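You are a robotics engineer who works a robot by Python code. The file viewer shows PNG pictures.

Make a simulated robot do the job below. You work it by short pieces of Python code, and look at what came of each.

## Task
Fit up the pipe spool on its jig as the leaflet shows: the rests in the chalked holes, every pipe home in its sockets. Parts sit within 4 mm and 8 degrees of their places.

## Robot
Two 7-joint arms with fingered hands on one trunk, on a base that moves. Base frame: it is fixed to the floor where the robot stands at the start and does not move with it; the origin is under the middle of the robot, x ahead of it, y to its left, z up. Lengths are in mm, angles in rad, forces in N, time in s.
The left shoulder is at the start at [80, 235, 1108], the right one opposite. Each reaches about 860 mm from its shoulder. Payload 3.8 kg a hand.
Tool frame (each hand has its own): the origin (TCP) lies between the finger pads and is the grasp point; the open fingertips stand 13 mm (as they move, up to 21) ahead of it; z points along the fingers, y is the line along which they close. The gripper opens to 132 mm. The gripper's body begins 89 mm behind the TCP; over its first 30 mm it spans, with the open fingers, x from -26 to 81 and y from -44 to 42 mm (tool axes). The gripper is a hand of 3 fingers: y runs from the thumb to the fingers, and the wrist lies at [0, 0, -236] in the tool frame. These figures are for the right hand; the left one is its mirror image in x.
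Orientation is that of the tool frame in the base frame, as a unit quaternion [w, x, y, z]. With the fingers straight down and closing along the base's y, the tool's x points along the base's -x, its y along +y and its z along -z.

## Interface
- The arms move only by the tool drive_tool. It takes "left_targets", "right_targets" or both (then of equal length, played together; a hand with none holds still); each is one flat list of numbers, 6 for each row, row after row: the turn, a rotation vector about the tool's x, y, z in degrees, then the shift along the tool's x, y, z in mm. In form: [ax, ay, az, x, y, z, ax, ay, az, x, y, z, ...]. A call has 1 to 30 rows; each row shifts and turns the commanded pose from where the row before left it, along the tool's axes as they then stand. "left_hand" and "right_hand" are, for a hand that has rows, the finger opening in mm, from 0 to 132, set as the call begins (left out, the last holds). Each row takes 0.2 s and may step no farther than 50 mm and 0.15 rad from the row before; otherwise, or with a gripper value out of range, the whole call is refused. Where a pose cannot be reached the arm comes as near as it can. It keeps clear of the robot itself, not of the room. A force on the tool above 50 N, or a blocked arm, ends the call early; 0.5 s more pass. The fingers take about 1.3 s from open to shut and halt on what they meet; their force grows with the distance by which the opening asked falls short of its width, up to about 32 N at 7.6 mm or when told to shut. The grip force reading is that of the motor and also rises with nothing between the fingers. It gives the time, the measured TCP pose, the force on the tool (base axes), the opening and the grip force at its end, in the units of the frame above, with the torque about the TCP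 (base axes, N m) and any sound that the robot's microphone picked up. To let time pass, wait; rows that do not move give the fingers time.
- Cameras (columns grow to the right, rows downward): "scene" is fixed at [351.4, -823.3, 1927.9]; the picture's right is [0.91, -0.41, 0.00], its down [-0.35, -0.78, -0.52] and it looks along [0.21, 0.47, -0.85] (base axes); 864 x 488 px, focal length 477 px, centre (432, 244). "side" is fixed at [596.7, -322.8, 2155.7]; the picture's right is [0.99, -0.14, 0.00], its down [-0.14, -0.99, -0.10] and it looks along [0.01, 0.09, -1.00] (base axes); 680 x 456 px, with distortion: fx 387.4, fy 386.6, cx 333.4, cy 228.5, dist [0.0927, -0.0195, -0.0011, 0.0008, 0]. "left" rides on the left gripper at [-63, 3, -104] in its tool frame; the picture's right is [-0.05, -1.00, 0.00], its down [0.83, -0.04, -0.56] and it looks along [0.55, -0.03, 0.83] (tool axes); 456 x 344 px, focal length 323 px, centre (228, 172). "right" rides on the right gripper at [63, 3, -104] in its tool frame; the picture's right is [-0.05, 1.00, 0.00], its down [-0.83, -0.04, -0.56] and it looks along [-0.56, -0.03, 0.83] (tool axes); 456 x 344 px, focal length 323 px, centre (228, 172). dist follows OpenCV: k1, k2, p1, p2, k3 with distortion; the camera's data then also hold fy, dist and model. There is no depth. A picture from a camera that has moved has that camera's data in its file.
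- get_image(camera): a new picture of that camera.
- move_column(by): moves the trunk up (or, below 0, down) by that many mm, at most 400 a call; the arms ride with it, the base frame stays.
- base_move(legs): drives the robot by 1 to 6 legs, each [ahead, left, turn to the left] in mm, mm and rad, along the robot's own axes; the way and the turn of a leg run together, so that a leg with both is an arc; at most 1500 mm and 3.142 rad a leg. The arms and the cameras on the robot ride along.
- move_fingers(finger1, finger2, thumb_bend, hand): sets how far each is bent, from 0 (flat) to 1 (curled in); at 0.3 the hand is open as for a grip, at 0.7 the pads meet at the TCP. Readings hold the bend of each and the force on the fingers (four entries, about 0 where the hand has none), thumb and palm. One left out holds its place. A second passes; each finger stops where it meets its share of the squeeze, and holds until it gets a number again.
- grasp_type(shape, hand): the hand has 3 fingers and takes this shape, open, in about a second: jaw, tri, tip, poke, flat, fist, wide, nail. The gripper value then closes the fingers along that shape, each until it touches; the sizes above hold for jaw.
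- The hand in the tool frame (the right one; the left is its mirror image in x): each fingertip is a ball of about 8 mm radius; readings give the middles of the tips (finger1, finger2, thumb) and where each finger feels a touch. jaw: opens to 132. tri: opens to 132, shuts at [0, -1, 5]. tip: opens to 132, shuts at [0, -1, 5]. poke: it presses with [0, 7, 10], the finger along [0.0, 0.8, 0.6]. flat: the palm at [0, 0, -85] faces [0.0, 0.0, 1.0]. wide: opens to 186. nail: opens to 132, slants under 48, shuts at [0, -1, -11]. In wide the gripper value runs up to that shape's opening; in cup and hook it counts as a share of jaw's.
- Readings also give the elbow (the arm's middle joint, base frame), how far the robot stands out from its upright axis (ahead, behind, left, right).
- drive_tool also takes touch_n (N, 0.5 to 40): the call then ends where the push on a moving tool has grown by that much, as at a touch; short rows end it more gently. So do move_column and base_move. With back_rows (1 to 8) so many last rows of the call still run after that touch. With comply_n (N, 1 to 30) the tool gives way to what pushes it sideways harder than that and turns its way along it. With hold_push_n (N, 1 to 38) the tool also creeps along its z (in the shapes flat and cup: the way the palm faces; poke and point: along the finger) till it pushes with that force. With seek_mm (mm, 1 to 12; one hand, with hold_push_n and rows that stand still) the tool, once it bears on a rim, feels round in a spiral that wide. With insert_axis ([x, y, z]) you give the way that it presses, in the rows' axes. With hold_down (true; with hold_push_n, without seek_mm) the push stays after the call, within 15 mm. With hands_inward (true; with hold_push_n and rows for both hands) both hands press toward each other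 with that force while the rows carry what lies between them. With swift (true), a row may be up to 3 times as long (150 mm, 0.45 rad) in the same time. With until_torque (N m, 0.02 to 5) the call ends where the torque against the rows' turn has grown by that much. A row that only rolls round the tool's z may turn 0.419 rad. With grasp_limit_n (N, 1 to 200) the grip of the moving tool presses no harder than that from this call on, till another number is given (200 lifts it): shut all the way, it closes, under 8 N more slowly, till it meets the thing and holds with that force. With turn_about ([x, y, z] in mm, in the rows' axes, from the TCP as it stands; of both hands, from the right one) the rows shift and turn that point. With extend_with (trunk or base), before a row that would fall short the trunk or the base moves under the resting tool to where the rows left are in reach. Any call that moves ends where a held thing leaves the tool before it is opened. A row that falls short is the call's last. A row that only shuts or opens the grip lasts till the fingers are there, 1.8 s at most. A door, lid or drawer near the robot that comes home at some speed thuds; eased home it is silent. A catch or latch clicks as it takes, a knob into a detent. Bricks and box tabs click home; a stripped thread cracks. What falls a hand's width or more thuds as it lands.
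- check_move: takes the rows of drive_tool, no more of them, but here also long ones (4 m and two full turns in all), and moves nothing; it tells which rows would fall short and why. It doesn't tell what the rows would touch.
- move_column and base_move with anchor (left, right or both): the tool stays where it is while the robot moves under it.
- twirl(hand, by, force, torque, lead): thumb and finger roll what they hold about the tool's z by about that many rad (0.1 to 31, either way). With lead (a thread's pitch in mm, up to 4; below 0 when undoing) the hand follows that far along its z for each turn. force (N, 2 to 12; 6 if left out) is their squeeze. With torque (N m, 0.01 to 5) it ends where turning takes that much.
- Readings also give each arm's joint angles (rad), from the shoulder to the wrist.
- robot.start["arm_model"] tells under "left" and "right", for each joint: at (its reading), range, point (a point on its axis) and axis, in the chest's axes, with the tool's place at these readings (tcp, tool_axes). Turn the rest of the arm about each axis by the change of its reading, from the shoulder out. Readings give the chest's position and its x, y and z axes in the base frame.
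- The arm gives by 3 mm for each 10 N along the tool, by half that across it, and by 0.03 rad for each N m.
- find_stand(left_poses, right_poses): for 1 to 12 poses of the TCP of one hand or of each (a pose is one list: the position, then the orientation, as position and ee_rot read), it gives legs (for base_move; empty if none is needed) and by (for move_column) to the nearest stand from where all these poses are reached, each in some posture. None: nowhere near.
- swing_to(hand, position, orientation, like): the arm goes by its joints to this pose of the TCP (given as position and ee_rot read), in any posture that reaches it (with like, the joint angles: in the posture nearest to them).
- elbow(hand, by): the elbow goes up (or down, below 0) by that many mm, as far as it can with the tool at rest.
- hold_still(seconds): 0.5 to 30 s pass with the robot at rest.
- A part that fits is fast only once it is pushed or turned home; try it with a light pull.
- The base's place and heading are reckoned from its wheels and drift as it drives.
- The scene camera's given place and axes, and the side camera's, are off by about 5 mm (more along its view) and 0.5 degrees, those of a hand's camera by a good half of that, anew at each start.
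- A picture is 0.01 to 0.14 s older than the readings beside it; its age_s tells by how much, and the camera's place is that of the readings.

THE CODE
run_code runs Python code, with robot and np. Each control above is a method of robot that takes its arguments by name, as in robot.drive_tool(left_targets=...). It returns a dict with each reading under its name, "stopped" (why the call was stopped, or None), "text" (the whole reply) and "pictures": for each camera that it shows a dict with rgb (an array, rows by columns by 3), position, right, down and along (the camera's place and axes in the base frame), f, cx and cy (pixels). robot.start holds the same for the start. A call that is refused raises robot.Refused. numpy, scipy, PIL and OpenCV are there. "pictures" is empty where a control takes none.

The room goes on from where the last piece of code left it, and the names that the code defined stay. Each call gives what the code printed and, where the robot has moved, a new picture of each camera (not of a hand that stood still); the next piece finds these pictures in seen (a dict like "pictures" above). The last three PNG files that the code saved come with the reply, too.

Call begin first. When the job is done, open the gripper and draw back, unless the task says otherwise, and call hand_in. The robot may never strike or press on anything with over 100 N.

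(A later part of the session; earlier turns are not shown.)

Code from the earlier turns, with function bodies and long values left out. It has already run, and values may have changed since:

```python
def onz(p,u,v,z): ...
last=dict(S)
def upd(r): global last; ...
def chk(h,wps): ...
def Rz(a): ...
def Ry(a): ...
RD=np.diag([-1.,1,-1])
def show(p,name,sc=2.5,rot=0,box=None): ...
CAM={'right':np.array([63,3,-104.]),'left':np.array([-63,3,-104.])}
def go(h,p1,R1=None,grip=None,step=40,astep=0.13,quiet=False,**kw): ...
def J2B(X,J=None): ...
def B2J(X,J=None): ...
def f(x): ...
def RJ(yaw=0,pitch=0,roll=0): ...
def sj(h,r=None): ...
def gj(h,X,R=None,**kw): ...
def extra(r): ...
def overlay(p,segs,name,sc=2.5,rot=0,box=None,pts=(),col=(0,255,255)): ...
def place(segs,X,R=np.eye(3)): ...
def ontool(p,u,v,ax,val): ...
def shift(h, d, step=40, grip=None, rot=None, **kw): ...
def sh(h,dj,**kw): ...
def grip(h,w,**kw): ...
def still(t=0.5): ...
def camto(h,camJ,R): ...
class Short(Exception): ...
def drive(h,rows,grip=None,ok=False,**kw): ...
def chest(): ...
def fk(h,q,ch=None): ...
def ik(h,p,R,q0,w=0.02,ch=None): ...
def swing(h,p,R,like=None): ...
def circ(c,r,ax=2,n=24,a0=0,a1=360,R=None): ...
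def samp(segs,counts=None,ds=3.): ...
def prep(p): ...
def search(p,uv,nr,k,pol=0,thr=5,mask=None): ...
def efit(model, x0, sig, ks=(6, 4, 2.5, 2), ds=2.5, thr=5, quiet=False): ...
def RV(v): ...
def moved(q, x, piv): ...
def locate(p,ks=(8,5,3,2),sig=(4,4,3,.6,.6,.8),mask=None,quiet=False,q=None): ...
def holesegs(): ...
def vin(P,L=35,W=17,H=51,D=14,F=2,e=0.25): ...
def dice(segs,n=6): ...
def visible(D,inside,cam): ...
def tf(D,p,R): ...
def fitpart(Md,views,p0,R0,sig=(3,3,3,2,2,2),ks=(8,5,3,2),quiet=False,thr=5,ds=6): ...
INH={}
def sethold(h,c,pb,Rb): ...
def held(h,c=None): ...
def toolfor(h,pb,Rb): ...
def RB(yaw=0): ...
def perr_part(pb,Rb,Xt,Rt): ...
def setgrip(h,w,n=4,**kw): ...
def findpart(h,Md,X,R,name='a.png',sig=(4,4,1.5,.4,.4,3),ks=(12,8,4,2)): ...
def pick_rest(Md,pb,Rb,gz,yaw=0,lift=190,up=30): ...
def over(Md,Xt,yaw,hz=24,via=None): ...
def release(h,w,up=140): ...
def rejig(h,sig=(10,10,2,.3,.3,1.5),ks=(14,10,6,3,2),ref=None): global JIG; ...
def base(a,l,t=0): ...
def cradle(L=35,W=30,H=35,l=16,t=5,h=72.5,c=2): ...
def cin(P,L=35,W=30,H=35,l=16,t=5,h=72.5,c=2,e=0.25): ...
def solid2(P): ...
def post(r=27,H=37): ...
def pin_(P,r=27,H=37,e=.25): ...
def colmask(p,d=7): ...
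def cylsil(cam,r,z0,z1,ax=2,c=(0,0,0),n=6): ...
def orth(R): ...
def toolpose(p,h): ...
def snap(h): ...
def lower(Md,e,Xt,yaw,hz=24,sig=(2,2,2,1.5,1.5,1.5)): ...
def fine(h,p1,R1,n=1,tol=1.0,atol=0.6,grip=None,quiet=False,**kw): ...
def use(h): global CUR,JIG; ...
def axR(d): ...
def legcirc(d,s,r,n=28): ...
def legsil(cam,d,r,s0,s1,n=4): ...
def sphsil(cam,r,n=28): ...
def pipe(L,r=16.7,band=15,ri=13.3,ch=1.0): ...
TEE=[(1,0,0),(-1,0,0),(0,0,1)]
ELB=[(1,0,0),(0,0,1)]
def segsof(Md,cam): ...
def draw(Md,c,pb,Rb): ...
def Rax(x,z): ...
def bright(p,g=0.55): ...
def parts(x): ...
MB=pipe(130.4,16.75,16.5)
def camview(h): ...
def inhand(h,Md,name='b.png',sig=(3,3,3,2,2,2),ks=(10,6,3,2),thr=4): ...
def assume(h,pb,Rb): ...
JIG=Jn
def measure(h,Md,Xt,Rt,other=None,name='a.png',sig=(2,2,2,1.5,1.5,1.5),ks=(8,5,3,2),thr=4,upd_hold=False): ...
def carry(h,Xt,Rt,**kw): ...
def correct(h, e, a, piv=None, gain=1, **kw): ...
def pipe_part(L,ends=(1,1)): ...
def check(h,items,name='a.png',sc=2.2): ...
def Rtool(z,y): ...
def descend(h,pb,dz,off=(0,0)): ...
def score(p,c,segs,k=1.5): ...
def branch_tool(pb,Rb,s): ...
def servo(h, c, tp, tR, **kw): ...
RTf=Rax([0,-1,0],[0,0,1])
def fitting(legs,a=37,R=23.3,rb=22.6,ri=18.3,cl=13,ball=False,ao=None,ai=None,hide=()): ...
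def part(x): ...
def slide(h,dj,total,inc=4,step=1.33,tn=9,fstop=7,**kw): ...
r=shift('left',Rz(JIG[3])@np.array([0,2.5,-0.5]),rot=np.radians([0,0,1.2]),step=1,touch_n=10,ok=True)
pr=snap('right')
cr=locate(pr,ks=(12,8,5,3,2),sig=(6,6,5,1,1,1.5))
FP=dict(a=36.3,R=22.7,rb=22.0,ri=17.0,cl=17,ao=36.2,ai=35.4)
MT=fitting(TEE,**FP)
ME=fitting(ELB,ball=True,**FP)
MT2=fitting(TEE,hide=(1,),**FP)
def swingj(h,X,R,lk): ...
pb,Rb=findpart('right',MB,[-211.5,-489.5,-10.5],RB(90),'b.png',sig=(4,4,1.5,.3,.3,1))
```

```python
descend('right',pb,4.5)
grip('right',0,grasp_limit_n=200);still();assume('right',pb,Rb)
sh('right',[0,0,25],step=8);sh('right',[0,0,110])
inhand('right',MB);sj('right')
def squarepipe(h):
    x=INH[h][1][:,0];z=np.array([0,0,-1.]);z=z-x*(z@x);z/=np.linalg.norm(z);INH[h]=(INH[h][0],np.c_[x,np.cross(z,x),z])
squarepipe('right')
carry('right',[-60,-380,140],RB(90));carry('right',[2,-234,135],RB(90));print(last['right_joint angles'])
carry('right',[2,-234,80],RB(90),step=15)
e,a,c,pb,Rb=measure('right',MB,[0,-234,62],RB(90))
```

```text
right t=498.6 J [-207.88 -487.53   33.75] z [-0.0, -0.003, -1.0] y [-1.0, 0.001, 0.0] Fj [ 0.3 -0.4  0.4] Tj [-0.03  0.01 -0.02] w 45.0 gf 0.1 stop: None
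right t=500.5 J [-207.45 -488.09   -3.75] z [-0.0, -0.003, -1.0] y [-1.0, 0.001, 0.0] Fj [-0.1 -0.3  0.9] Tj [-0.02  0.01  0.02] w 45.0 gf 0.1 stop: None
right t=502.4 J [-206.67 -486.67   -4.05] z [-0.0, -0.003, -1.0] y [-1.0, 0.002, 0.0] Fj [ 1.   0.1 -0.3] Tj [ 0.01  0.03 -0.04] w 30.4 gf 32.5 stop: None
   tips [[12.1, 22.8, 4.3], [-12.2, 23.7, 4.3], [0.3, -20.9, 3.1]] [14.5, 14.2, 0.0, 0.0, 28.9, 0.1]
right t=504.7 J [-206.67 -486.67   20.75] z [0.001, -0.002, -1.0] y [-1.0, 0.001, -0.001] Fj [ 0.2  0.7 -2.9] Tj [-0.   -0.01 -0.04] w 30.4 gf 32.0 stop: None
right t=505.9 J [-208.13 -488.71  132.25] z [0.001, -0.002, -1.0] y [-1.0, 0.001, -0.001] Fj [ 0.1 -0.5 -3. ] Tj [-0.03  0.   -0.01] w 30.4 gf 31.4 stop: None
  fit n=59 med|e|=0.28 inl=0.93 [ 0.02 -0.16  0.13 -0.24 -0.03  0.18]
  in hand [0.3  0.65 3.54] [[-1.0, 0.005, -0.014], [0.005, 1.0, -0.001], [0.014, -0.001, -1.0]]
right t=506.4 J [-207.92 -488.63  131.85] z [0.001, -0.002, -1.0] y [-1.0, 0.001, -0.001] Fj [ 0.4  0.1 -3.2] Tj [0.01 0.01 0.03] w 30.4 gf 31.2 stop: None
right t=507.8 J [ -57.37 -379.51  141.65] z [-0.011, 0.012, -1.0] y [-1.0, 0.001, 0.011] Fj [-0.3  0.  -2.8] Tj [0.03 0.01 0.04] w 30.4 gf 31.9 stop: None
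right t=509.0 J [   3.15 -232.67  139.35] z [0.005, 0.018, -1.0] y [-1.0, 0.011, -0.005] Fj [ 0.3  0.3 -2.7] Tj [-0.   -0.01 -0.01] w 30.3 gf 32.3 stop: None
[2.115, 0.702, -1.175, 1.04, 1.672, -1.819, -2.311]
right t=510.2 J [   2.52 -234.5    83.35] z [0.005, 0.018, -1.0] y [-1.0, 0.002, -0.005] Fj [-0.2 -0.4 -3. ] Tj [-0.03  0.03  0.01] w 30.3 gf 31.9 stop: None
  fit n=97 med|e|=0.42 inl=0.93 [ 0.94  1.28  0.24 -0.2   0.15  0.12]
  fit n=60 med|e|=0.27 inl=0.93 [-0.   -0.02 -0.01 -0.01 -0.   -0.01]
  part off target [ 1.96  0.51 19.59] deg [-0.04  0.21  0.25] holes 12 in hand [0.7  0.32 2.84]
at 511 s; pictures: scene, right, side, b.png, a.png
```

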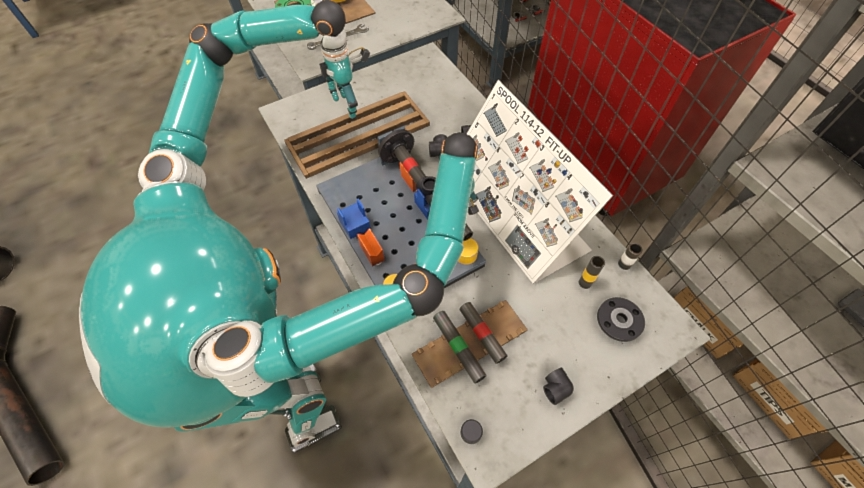

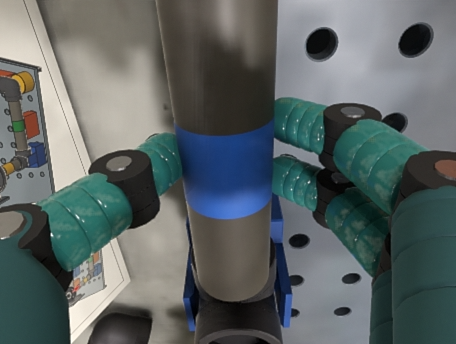

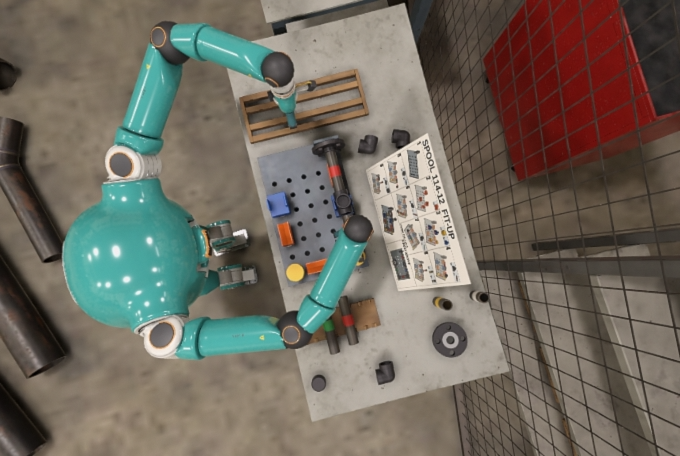

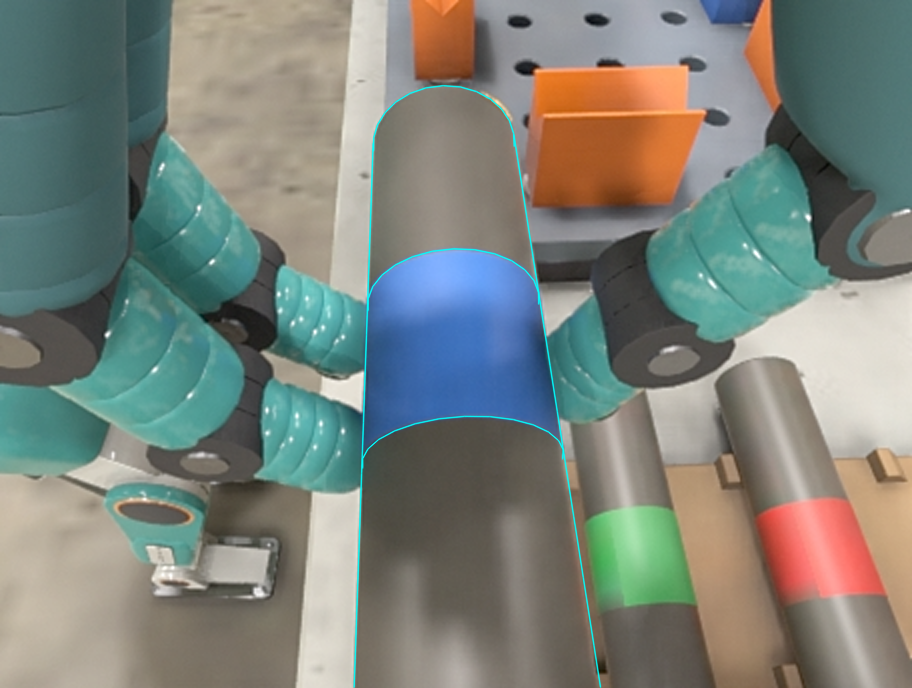

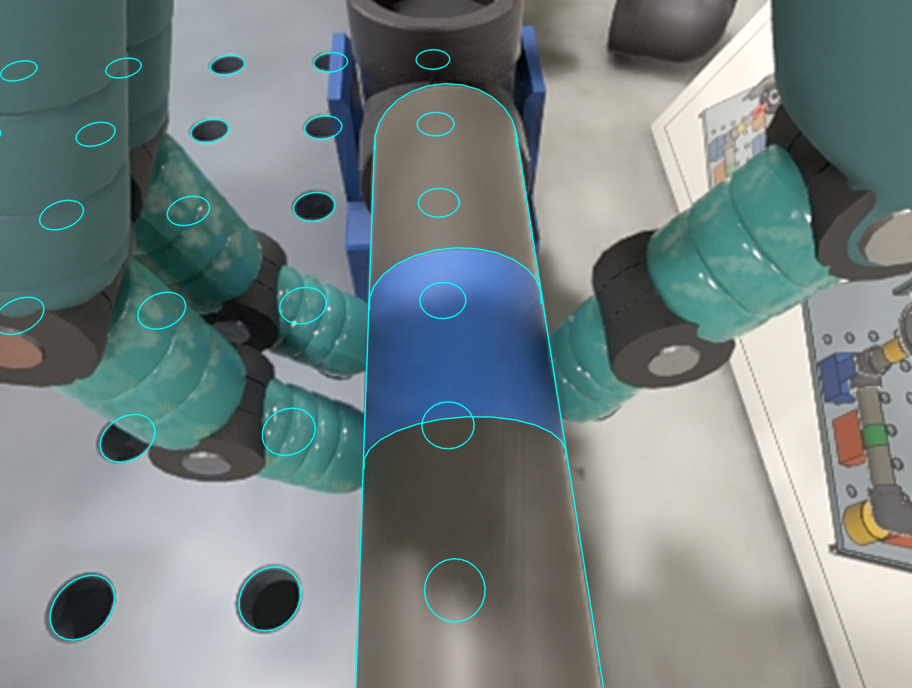

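```python
sh('right',[-e[0]+0.3,0,0]);sh('right',[0,0,-e[2]+5],step=4,touch_n=4)
r=sh('right',[0,0,-9],step=1.5,touch_n=3.5,ok=True)
e,a,c,pb,Rb=measure('right',MB,[0,-234,62],RB(90),name='b.png');sj('right')
r=slide('right',[0,1,0],30,fstop=9,tn=10)
e,a,c,pb,Rb=measure('right',pipe_part(130.4,(1,0)),[0,-212.5,62],RB(90));sj('right')
```

```text
right t=511.3 J [   1.14 -235.84   83.45] z [-0.003, 0.016, -1.0] y [-1.0, 0.001, 0.003] Fj [-0.2 -0.7 -2.8] Tj [ 0.02 -0.    0.01] w 30.3 gf 31.3 stop: None
right t=512.5 J [   0.05 -234.9    70.25] z [-0.003, 0.016, -1.0] y [-1.0, 0.001, 0.003] Fj [ 0.6 -0.5 -3.9] Tj [-0.02  0.   -0.01] w 30.3 gf 32.2 stop: None
right t=514.3 J [   0.51 -234.46   63.35] z [-0.002, 0.014, -1.0] y [-1.0, 0.001, 0.002] Fj [ 0.1  0.2 -1. ] Tj [-0.03  0.05 -0.02] w 30.3 gf 32.5 stop: stopped in row 6 (right hand): the force on the tool changed by as much as was asked; the commanded pose now lies on the row's line, as far along as the tool got
  fit n=90 med|e|=0.48 inl=0.90 [-0.01  0.82  0.77 -0.15  0.25  0.1 ]
  fit n=59 med|e|=0.37 inl=0.98 [ 0.02 -0.16  0.16 -0.08 -0.01  0.02]
  part off target [0.43 0.14 0.18] deg [-0.71  0.31  0.18] holes 10 in hand [0.78 0.2  2.6 ]
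right t=514.8 J [   0.51 -234.46   63.35] z [-0.003, 0.016, -1.0] y [-1.0, 0.001, 0.003] Fj [ 0.8  0.4 -2.6] Tj [-0.01  0.04  0.02] w 30.3 gf 32.0 stop: None
right t=516.5 J [   0.82 -230.36   64.65] z [-0.003, 0.016, -1.0] y [-1.0, 0.001, 0.003] Fj [ 1.7 -0.5 -2.7] Tj [ 0.01 -0.03 -0.01] w 30.3 gf 32.0 stop: None
right t=517.7 J [   0.85 -226.03   64.25] z [-0.003, 0.016, -1.0] y [-1.0, 0.001, 0.003] Fj [ 0.4  0.2 -2.6] Tj [-0.03  0.01  0.  ] w 30.3 gf 31.9 stop: None
right t=519.0 J [   0.63 -224.59   64.65] z [-0.003, 0.016, -1.0] y [-1.0, 0.001, 0.003] Fj [-0.3 -0.2 -2.7] Tj [-0.02  0.   -0.03] w 30.3 gf 31.9 stop: None
right t=520.2 J [   0.11 -219.09   63.75] z [-0.003, 0.016, -1.0] y [-1.0, 0.001, 0.003] Fj [ 0.4 -0.1 -1.9] Tj [-0.03  0.   -0.03] w 30.3 gf 32.2 stop: None
right t=521.3 J [   0.55 -214.71   64.15] z [-0.003, 0.016, -1.0] y [-1.0, 0.001, 0.003] Fj [ 0.9  0.2 -3.2] Tj [-0.01 -0.02 -0.01] w 30.3 gf 32.0 stop: None
right t=522.4 J [   0.65 -212.3    64.45] z [-0.003, 0.013, -1.0] y [-1.0, 0.002, 0.003] Fj [-2.9 -4.7 -2.3] Tj [ 0.01 -0.02  0.03] w 29.7 gf 31.8 stop: None
right t=523.5 J [   0.81 -211.82   64.45] z [-0.002, 0.011, -1.0] y [-1.0, 0.006, 0.002] Fj [ -1.5 -11.3  -2.2] Tj [-0.01 -0.03  0.03] w 29.7 gf 32.1 stop: None
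  commanded 28
  fit n=85 med|e|=0.44 inl=0.91 [-0.15  1.26  1.18 -0.23  0.35  0.12]
  fit n=44 med|e|=0.32 inl=0.93 [ 0.02 -0.03 -0.05 -0.2  -0.03 -0.07]
  part off target [1.18 0.29 0.35] deg [-0.85  0.49  0.04] holes 12 in hand [ 1.05 -0.31  2.95]
right t=524.0 J [   0.81 -211.82   64.45] z [-0.002, 0.009, -1.0] y [-1.0, 0.006, 0.002] Fj [ -0.7 -11.3  -1.8] Tj [0.   0.02 0.03] w 29.7 gf 31.8 stop: None
at 524 s; pictures: scene, right, side, b.png, a.png
```

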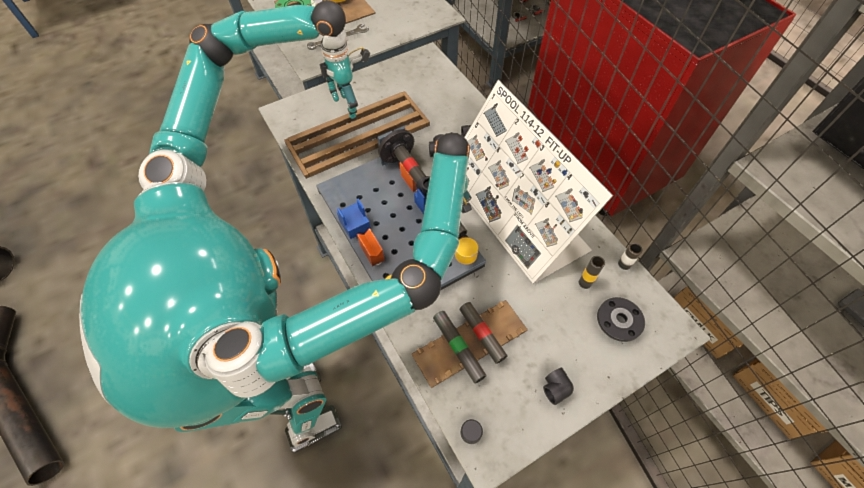

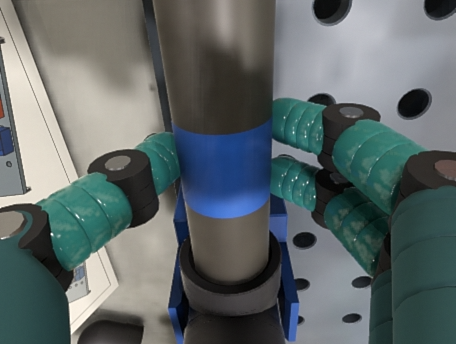

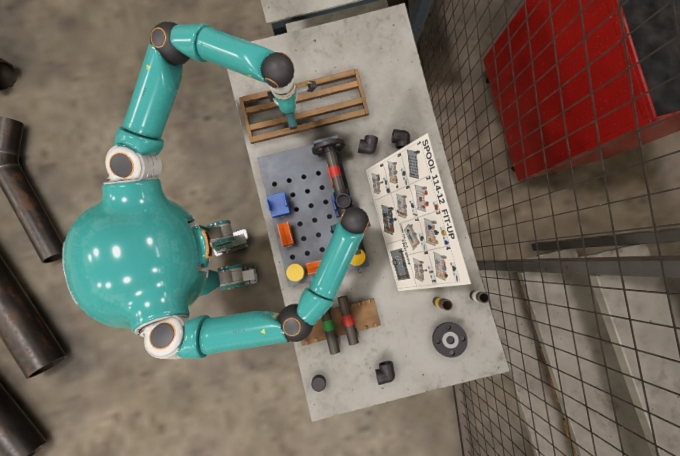

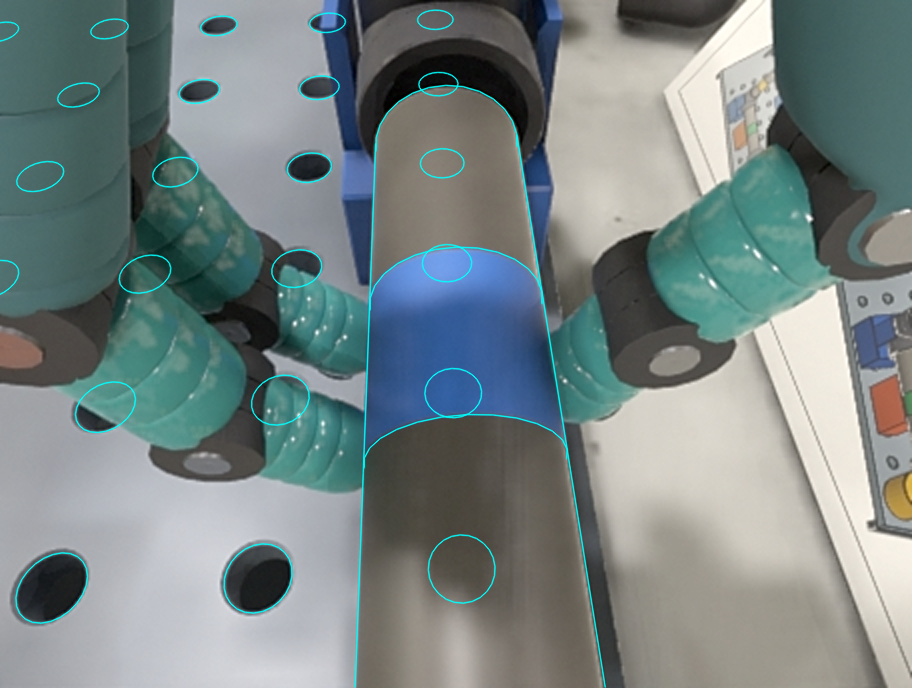

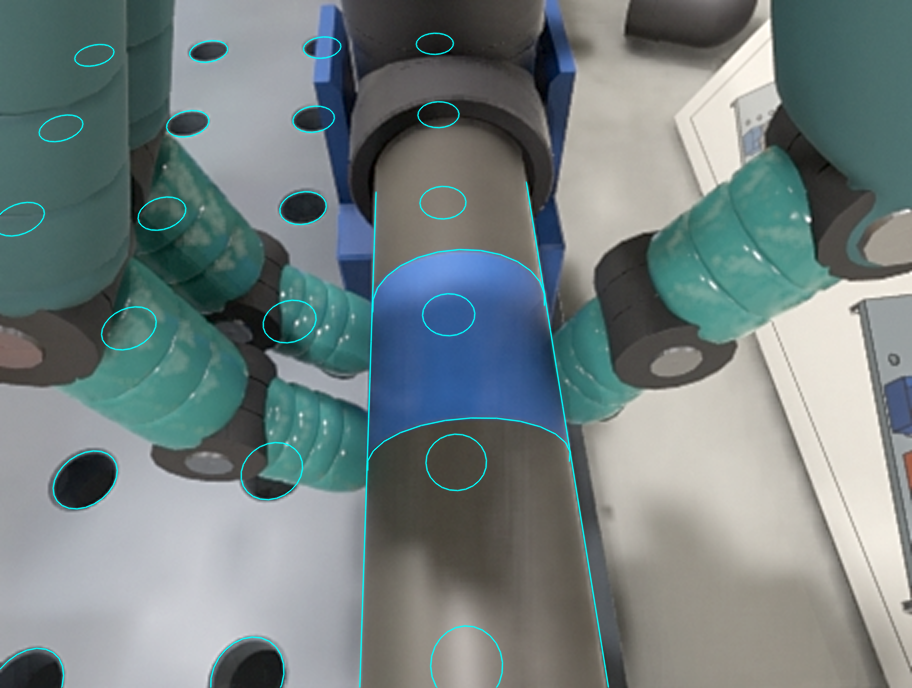

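```python
sh('right',[0,-3,0]);setgrip('right',48);sh('right',[0,0,40],step=15);sh('right',[-20,-20,60])
gj('right',[-60,-520,170],RJ(45));print(last['right_joint angles'])
use('left')
base(135,0)
gj('left',[-50,-120,175],RJ(-20,10));rejig('left')
gj('left',[60,60,190],RJ(0));gj('left',[150,75,95],RJ(45),grip=72);print(last['left_joint angles']);still()
p,c=camview('left');show(bright(p,.75),'a.png',2)
```

```text
right t=524.5 J [   0.69 -212.01   64.45] z [-0.002, 0.011, -1.0] y [-1.0, 0.004, 0.002] Fj [-0.7 -6.7 -1.3] Tj [-0.04 -0.02 -0.01] w 29.7 gf 32.0 stop: None
right t=526.6 J [   0.3  -211.86   64.55] z [-0.004, 0.01, -1.0] y [-1.0, 0.005, 0.004] Fj [-0.2  0.2  0. ] Tj [ 0.    0.01 -0.03] w 48.5 gf 0.0 stop: None
right t=527.7 J [  -1.1  -210.17  104.25] z [-0.003, 0.013, -1.0] y [-1.0, 0.004, 0.003] Fj [-0.1  0.8  0.2] Tj [ 0.03 -0.    0.  ] w 47.7 gf 0.0 stop: None
right t=528.5 J [ -21.56 -229.59  164.65] z [0.001, 0.014, -1.0] y [-1.0, 0.004, -0.001] Fj [-0.  -0.4  0.2] Tj [ 0.01  0.01 -0.03] w 47.7 gf 0.0 stop: None
right t=530.7 J [ -56.69 -521.18  169.55] z [-0.001, 0.004, -1.0] y [-0.706, 0.708, 0.004] Fj [-0.9  0.2 -0.9] Tj [ 0.01 -0.   -0.01] w 48.0 gf 0.1 stop: None
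[2.079, 1.395, -1.29, 1.325, 1.803, -1.848, -1.93]
[]
base [188.6, -209.5, 0.115] None
left t=534.8 J [ -50.09 -118.13  174.8 ] z [0.173, -0.003, -0.985] y [0.334, 0.941, 0.056] Fj [ 0.4 -0.7 -0.1] Tj [ 0.04 -0.01  0.  ] w 59.8 gf 0.1 stop: None
  fit n=258 med|e|=0.23 inl=0.98 [-0.75  1.65  0.29  0.03  0.04 -0.02]
JIG [640.13 -10.8  895.7    5.97] -> [640.84 -12.43 895.7    5.99] holes 18
left t=537.0 J [ 61.81  58.5  189.2 ] z [0.0, 0.0, -1.0] y [0.009, 1.0, 0.0] Fj [-0.3  0.5 -0.4] Tj [-0.02  0.   -0.03] w 59.8 gf 0.1 stop: None
left t=538.9 J [148.03  75.29  96.6 ] z [0.001, -0.004, -1.0] y [-0.711, 0.703, -0.004] Fj [-0.3  1.  -0.4] Tj [0.01 0.03 0.  ] w 70.8 gf 0.0 stop: None
[2.143, 1.012, -1.484, 1.166, -1.299, 1.644, -0.169]
at 539 s; pictures: scene, right, left, side, c.png, a.png
```

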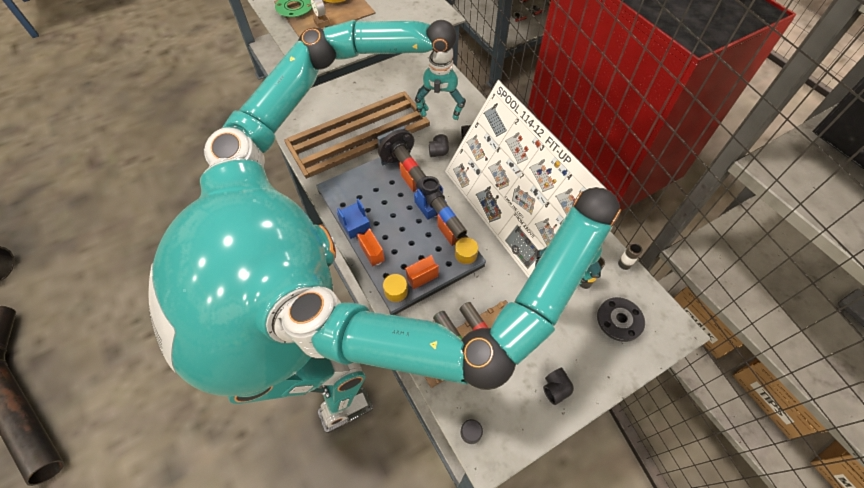

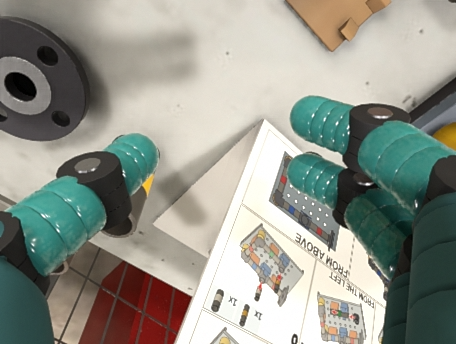

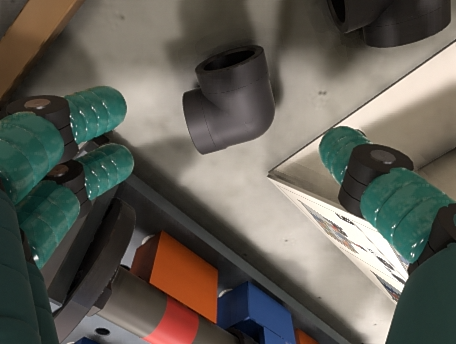

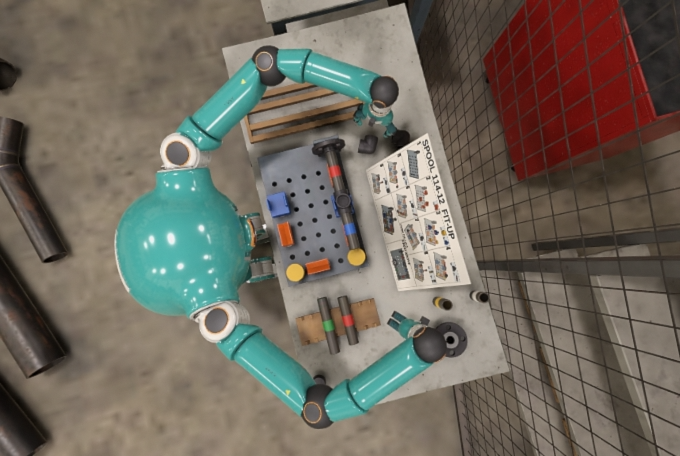

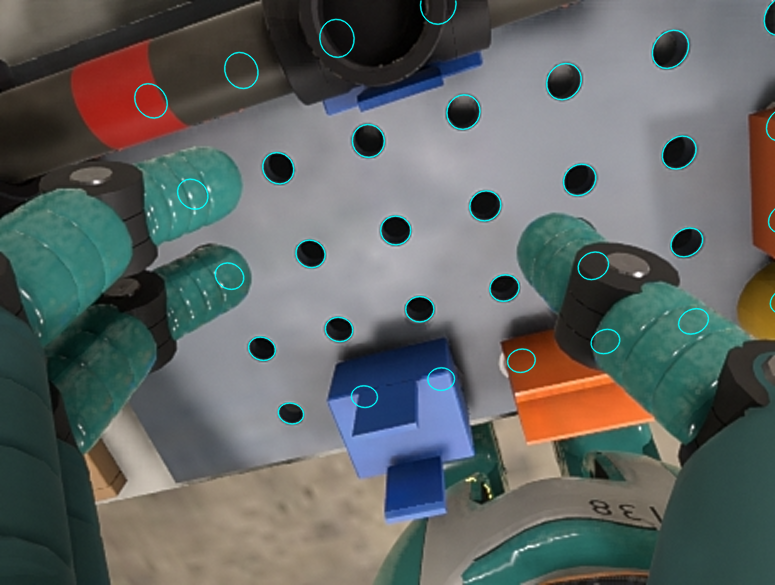

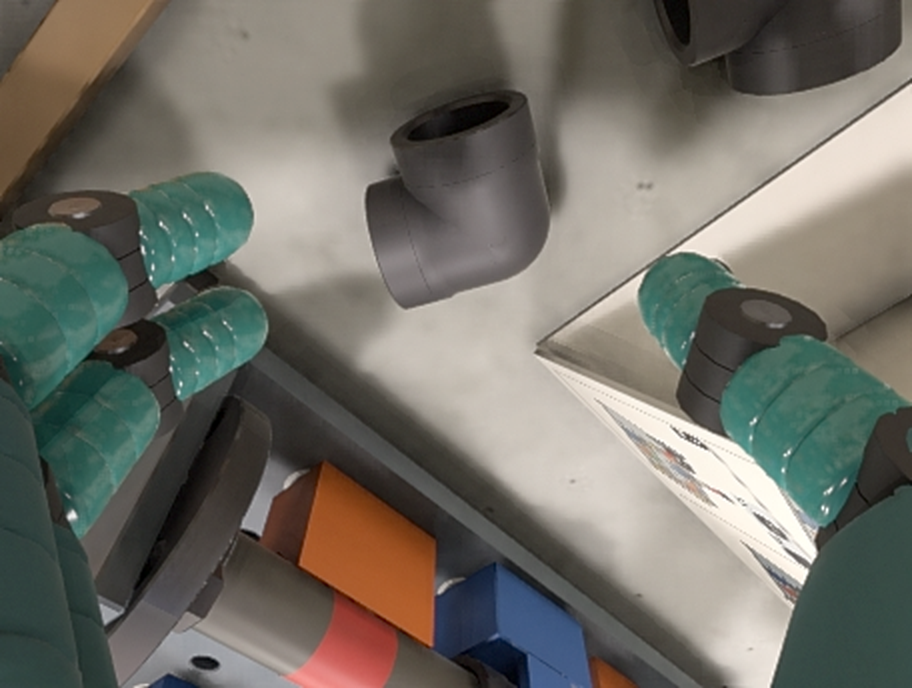

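```python
def elbow_guess(c,uc,ua,ub,z=-11):
    C=B2J(onz(c,*uc,JIG[2]+z));a=B2J(onz(c,*ua,JIG[2]+z))-C;b=B2J(onz(c,*ub,JIG[2]+z))-C
    m=a/np.linalg.norm(a)+b/np.linalg.norm(b);ang=np.degrees(np.arctan2(m[1],m[0]));print(C,a,b,ang);return C,ang
def REflat(ang): return Rax(Rz(ang-45)[:,0],Rz(ang+45)[:,0])   # bisector heading ang; legs x and z of the model
C,ang=elbow_guess(c,(240,112),(230,59),(192,122))
pb,Rb,segs=fitpart(ME,[(p,c)],J2B(C),REflat(ang),sig=(4,4,1,.3,.3,6),ks=(10,6,3,2),thr=4)
overlay(bright(c,.75),segs[0],'a.png',4,box=(150,20,330,180))
def bis(Rb):
    m=Rz(JIG[3]).T@(Rb[:,0]+Rb[:,2]);return np.degrees(np.arctan2(m[1],m[0]))
print(B2J(pb),bis(Rb))
def elbow_tool(pb,Rb,dz=2,off=7.5):
    m=(Rb[:,0]+Rb[:,2]);m[2]=0;m/=np.linalg.norm(m)
    R=np.c_[np.cross(-m,[0,0,-1.]),-m,[0,0,-1.]]
    return pb+m*off+[0,0,dz],R
tp,tR=elbow_tool(pb,Rb)
for X,R in ((B2J(tp),tR),([0,-320,66],elbow_tool(pb,REflat(135))[1])):
    for s in(-2.5,2.5):
        print(ik('left',J2B(X),R,np.array([2.2,.8,-1.3,1.3,-1.3,1.6,s])))
```

```text
[133.71  45.94 -11.  ] [18.98 31.9   0.  ] [-30.54  17.27   0.  ] 104.88083682853504
  fit n=90 med|e|=0.44 inl=0.94 [ 0.06 -0.08  0.17 -0.04  0.01  0.05]
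[136.67  45.94 -10.11] 109.9287781812615
(array([ 2.34,  1.05, -2.04,  1.8 , -1.57,  1.02, -2.95]), np.float64(82.70455995093364))
(array([ 1.95,  1.  , -1.45,  1.34, -1.41,  1.48,  2.67]), np.float64(0.003112241338157795))
(array([ 2.27,  0.19, -1.36,  1.05, -1.33,  1.6 , -2.59]), np.float64(0.0071712625242057815))
(array([ 2.87,  0.02, -2.52,  1.13,  0.1 ,  1.08,  2.95]), np.float64(28.96417137881723))
at 539 s; pictures: a.png
```

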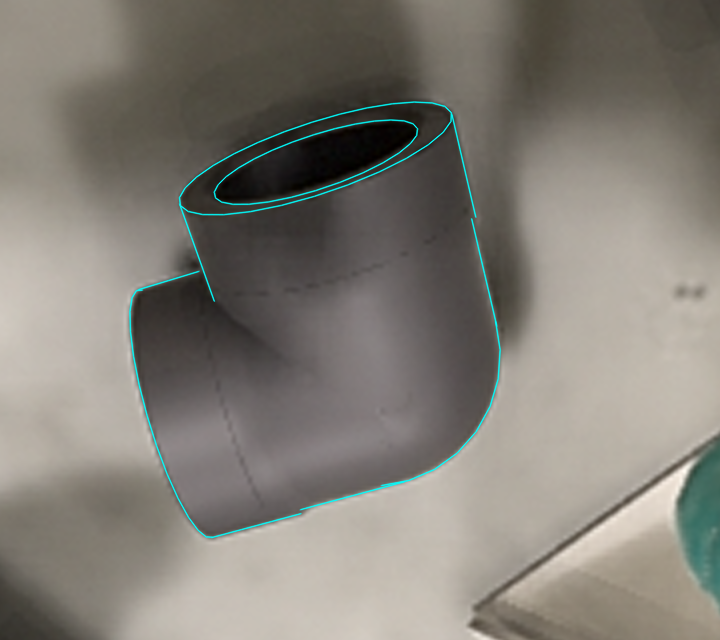

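```python
E1=(B2J(pb),bis(Rb))
gj('left',[60,170,170],RJ(0))
base(0,0,-0.21)
gj('left',[-50,-100,180],RJ(-20,10));rejig('left')
gj('left',[60,80,185],RJ(-20));gj('left',[170,110,120],RJ(-40))
chk('left',[(J2B([245,65,80]),RJ(-45)),(J2B([243,50,-8]),RJ(-45))])
gj('left',[240,70,85],RJ(-45));print(last['left_joint angles']);still()
p,c=camview('left');show(bright(p,.75),'a.png',2)
```

```text
left t=541.2 J [ 61.39 169.55 171.2 ] z [0.004, -0.0, -1.0] y [0.003, 1.0, -0.0] Fj [0.  0.1 0.1] Tj [-0.   -0.02 -0.01] w 70.8 gf 0.1 stop: None
[]
base [191.0, -207.8, -0.094] None
left t=544.2 J [-50.5  -99.54 179.4 ] z [0.172, 0.001, -0.985] y [0.336, 0.94, 0.06] Fj [0.2 0.6 0.2] Tj [ 0.02 -0.01  0.02] w 71.0 gf 0.1 stop: None
  fit n=285 med|e|=0.23 inl=0.98 [-0.26 -1.67 -0.24  0.02  0.03 -0.16]
JIG [640.84 -12.43 895.7    5.99] -> [640.8  -10.66 895.7    6.15] holes 20
left t=546.4 J [ 60.2   79.76 185.8 ] z [-0.001, -0.006, -1.0] y [0.347, 0.938, -0.006] Fj [0.1 0.2 0. ] Tj [ 0.03 -0.02  0.03] w 71.0 gf 0.0 stop: None
left t=547.6 J [169.73 111.51 118.8 ] z [0.001, 0.008, -1.0] y [0.638, 0.77, 0.007] Fj [ 0.1 -0.1  0.3] Tj [ 0.03 -0.04 -0.02] w 71.0 gf 0.0 stop: None
every row is in reach
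left fingertips at the last pose, as now bent (base frame): [[914.0, 91.0, 884.0], [896.0, 106.0, 884.0], [849.0, 29.0, 885.0]]
left t=548.7 J [238.93  68.64  88.  ] z [0.003, 0.001, -1.0] y [0.708, 0.706, 0.003] Fj [-0.2  1.  -0.7] Tj [-0.01 -0.01  0.01] w 71.0 gf 0.2 stop: None
[2.014, 1.065, -1.354, 0.829, -1.442, 1.714, -1.934]
at 549 s; pictures: scene, right, left, side, c.png, a.png
```

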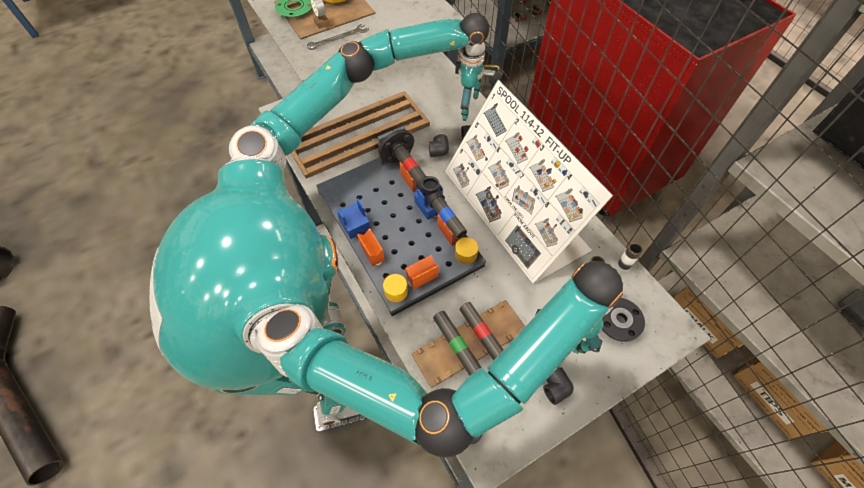

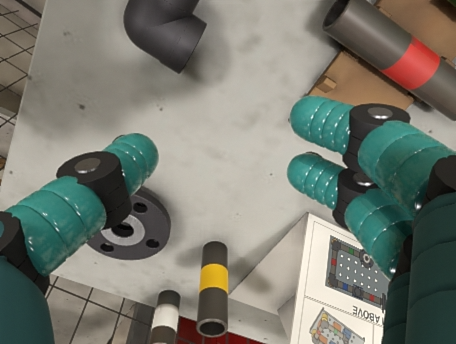

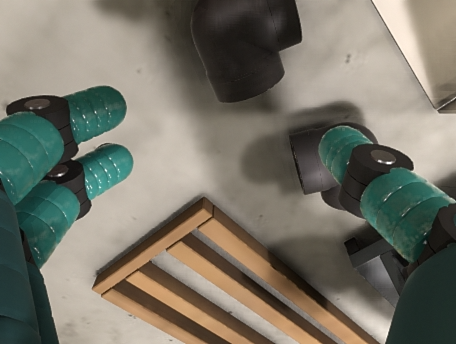

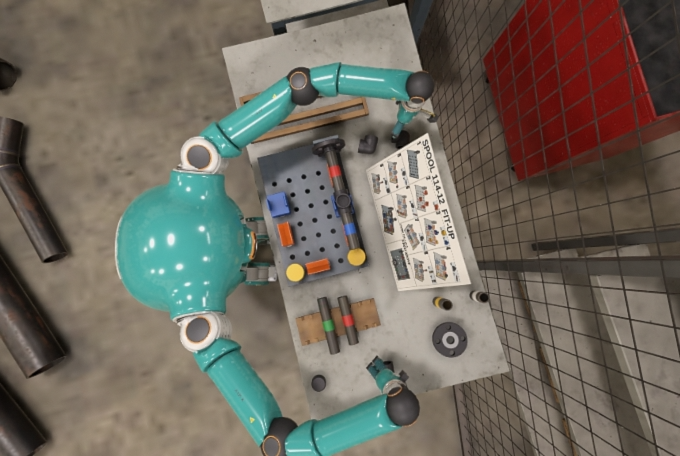

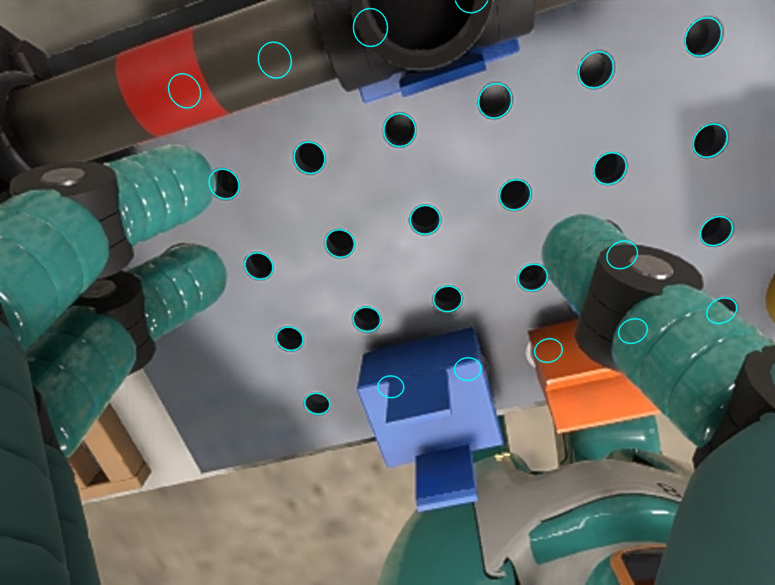

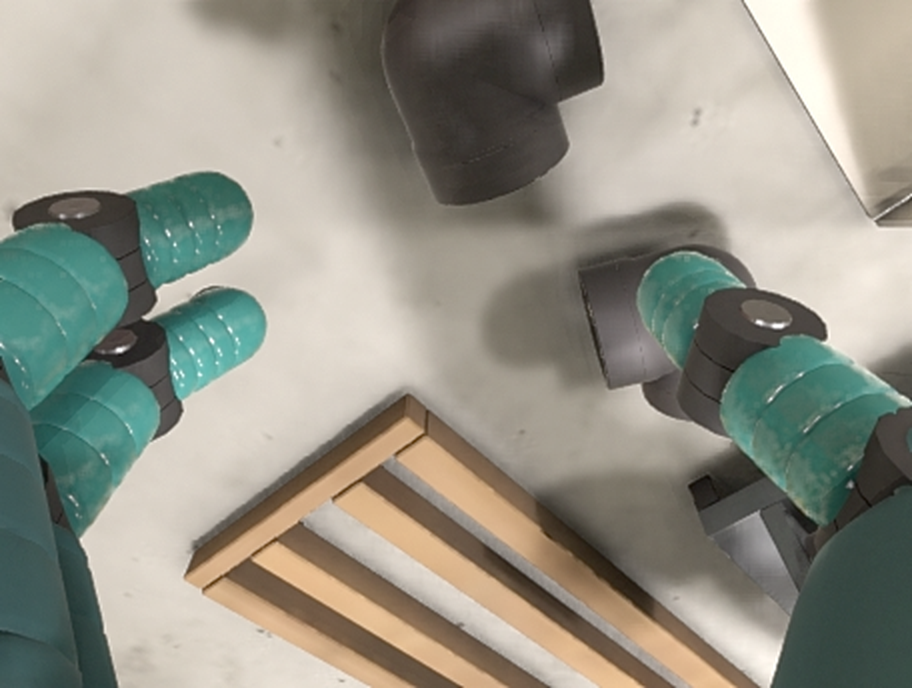

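```python
C,ang=elbow_guess(c,(228,28),(248,82),(286,14))
pb,Rb,segs=fitpart(ME,[(p,c)],J2B(C),REflat(ang),sig=(4,4,1,.3,.3,6),ks=(12,7,3,2),thr=4)
overlay(bright(c,.75),segs[0],'a.png',4,box=(150,0,330,130));print(B2J(pb),bis(Rb))
print('stand edge',B2J(onz(c,438,110,JIG[2]-33)),B2J(onz(c,372,0,JIG[2]-33)))
```

```text
[256.85  51.81 -11.  ] [-32.24  11.92   0.  ] [-16.73 -29.53   0.  ] -159.91333423129072
  fit n=39 med|e|=0.33 inl=0.95 [-0.02  0.11 -0.14 -0.   -0.    0.17]
[256.24  51.34 -11.65] -155.04153859048256
stand edge [106.97 -23.98 -33.  ] [206.06 -22.81 -33.  ]
at 549 s; pictures: a.png
```

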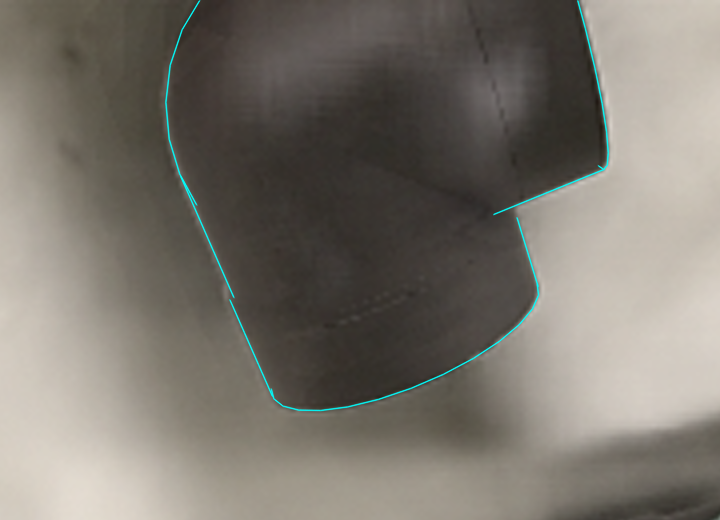

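```python
def elbow_tool(pb,Rb,dz=3,off=7.5,tilt=0):
    m=(Rb[:,0]+Rb[:,2]);m[2]=0;m/=np.linalg.norm(m)
    R=np.c_[np.cross(-m,[0,0,-1.]),-m,[0,0,-1.]]@Ry(tilt)
    return pb+m*off-R[:,2]*dz,R
for t in(10,-10):
    tp,tR=elbow_tool(pb,Rb,tilt=t);print(t,B2J(tp+tR@CAM['left']),B2J(tp-tR[:,2]*236))
TL=10 if B2J(elbow_tool(pb,Rb,tilt=10)[0]+elbow_tool(pb,Rb,tilt=10)[1]@CAM['left'])[1]>0 else -10
tp,tR=elbow_tool(pb,Rb,tilt=TL)
go('left',tp-tR[:,2]*90,tR,step=20);go('left',tp-tR[:,2]*50,tR,step=15,touch_n=6);still();print(last['left_joint angles'])
p,c=camview('left')
pb,Rb,segs=fitpart(ME,[(p,c)],pb,Rb,sig=(3,3,1.5,.3,.3,3),ks=(8,5,3,2),thr=4)
overlay(bright(c,.75),segs[0],'a.png',2);print(B2J(pb),bis(Rb))
tp,tR=elbow_tool(pb,Rb,tilt=TL)
servo('left',c,tp-tR[:,2]*45,tR)
r=shift('left',tR[:,2]*45,step=6,touch_n=5);sj('left',r)
grip('left',0);still();assume('left',pb,Rb)
r=shift('left',-tR[:,2]*20,step=6);inhand('left',ME,sig=(3,3,3,4,4,3));sj('left')
```

```text
10 [286.18 -23.65  82.79] [266.95  10.55 223.72]
-10 [270.5   10.04 104.67] [231.93  85.8  223.72]
left t=550.2 pos [876.2  78.5 973.2] z [0.087, -0.154, -0.984] y [0.858, 0.513, -0.005] F [0.1, 0.5, 0.2] T [0.01, -0.03, -0.03] w 71.0 gf 0.0 stop: None
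left t=552.2 pos [878.2  70.9 938.6] z [0.092, -0.146, -0.985] y [0.857, 0.515, 0.004] F [-0.4, 0.0, -0.2] T [0.0, -0.02, -0.02] w 71.0 gf 0.1 stop: None
[1.866, 1.15, -1.264, 0.981, -1.382, 1.515, -2.244]
  fit n=55 med|e|=0.29 inl=0.93 [-0.05 -0.04 -0.19 -0.02 -0.01 -0.16]
[255.96  51.83 -11.12] -155.21386437337617
left t=553.3 J [244.95  56.33  35.9 ] z [0.073, -0.162, -0.984] y [0.906, 0.423, -0.003] Fj [-0.   0.5 -0.8] Tj [-0.01  0.02  0.02] w 71.0 gf 0.0 stop: None
left t=555.4 J [249.81  50.07  -6.7 ] z [0.071, -0.161, -0.984] y [0.906, 0.423, -0.004] Fj [ 0.   0.2 -0.5] Tj [0.01 0.01 0.02] w 71.0 gf 0.0 stop: None
left t=557.3 J [249.68  49.88  -7.1 ] z [0.071, -0.161, -0.984] y [0.906, 0.423, -0.004] Fj [-0.2 -1.  -0.4] Tj [ 0.01  0.02 -0.02] w 48.0 gf 31.9 stop: None
   tips [[-11.7, 31.3, 4.8], [12.1, 31.4, 4.7], [0.6, -33.3, 2.7]] [15.9, 16.5, 0.0, 0.1, 32.2, 0.1]
  fit n=57 med|e|=0.45 inl=0.84 [-0.04 -0.31  0.25 -0.7   0.76  0.18]
  in hand [-0.55  8.06  2.03] [[0.7, 0.152, -0.697], [-0.7, -0.047, -0.713], [-0.141, 0.987, 0.074]]
left t=559.4 J [247.66  52.52  13.5 ] z [0.073, -0.162, -0.984] y [0.906, 0.423, -0.003] Fj [-0.9  0.6 -4. ] Tj [ 0.02 -0.   -0.04] w 47.6 gf 31.8 stop: None
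at 559 s; pictures: scene, left, side, a.png, b.png
```

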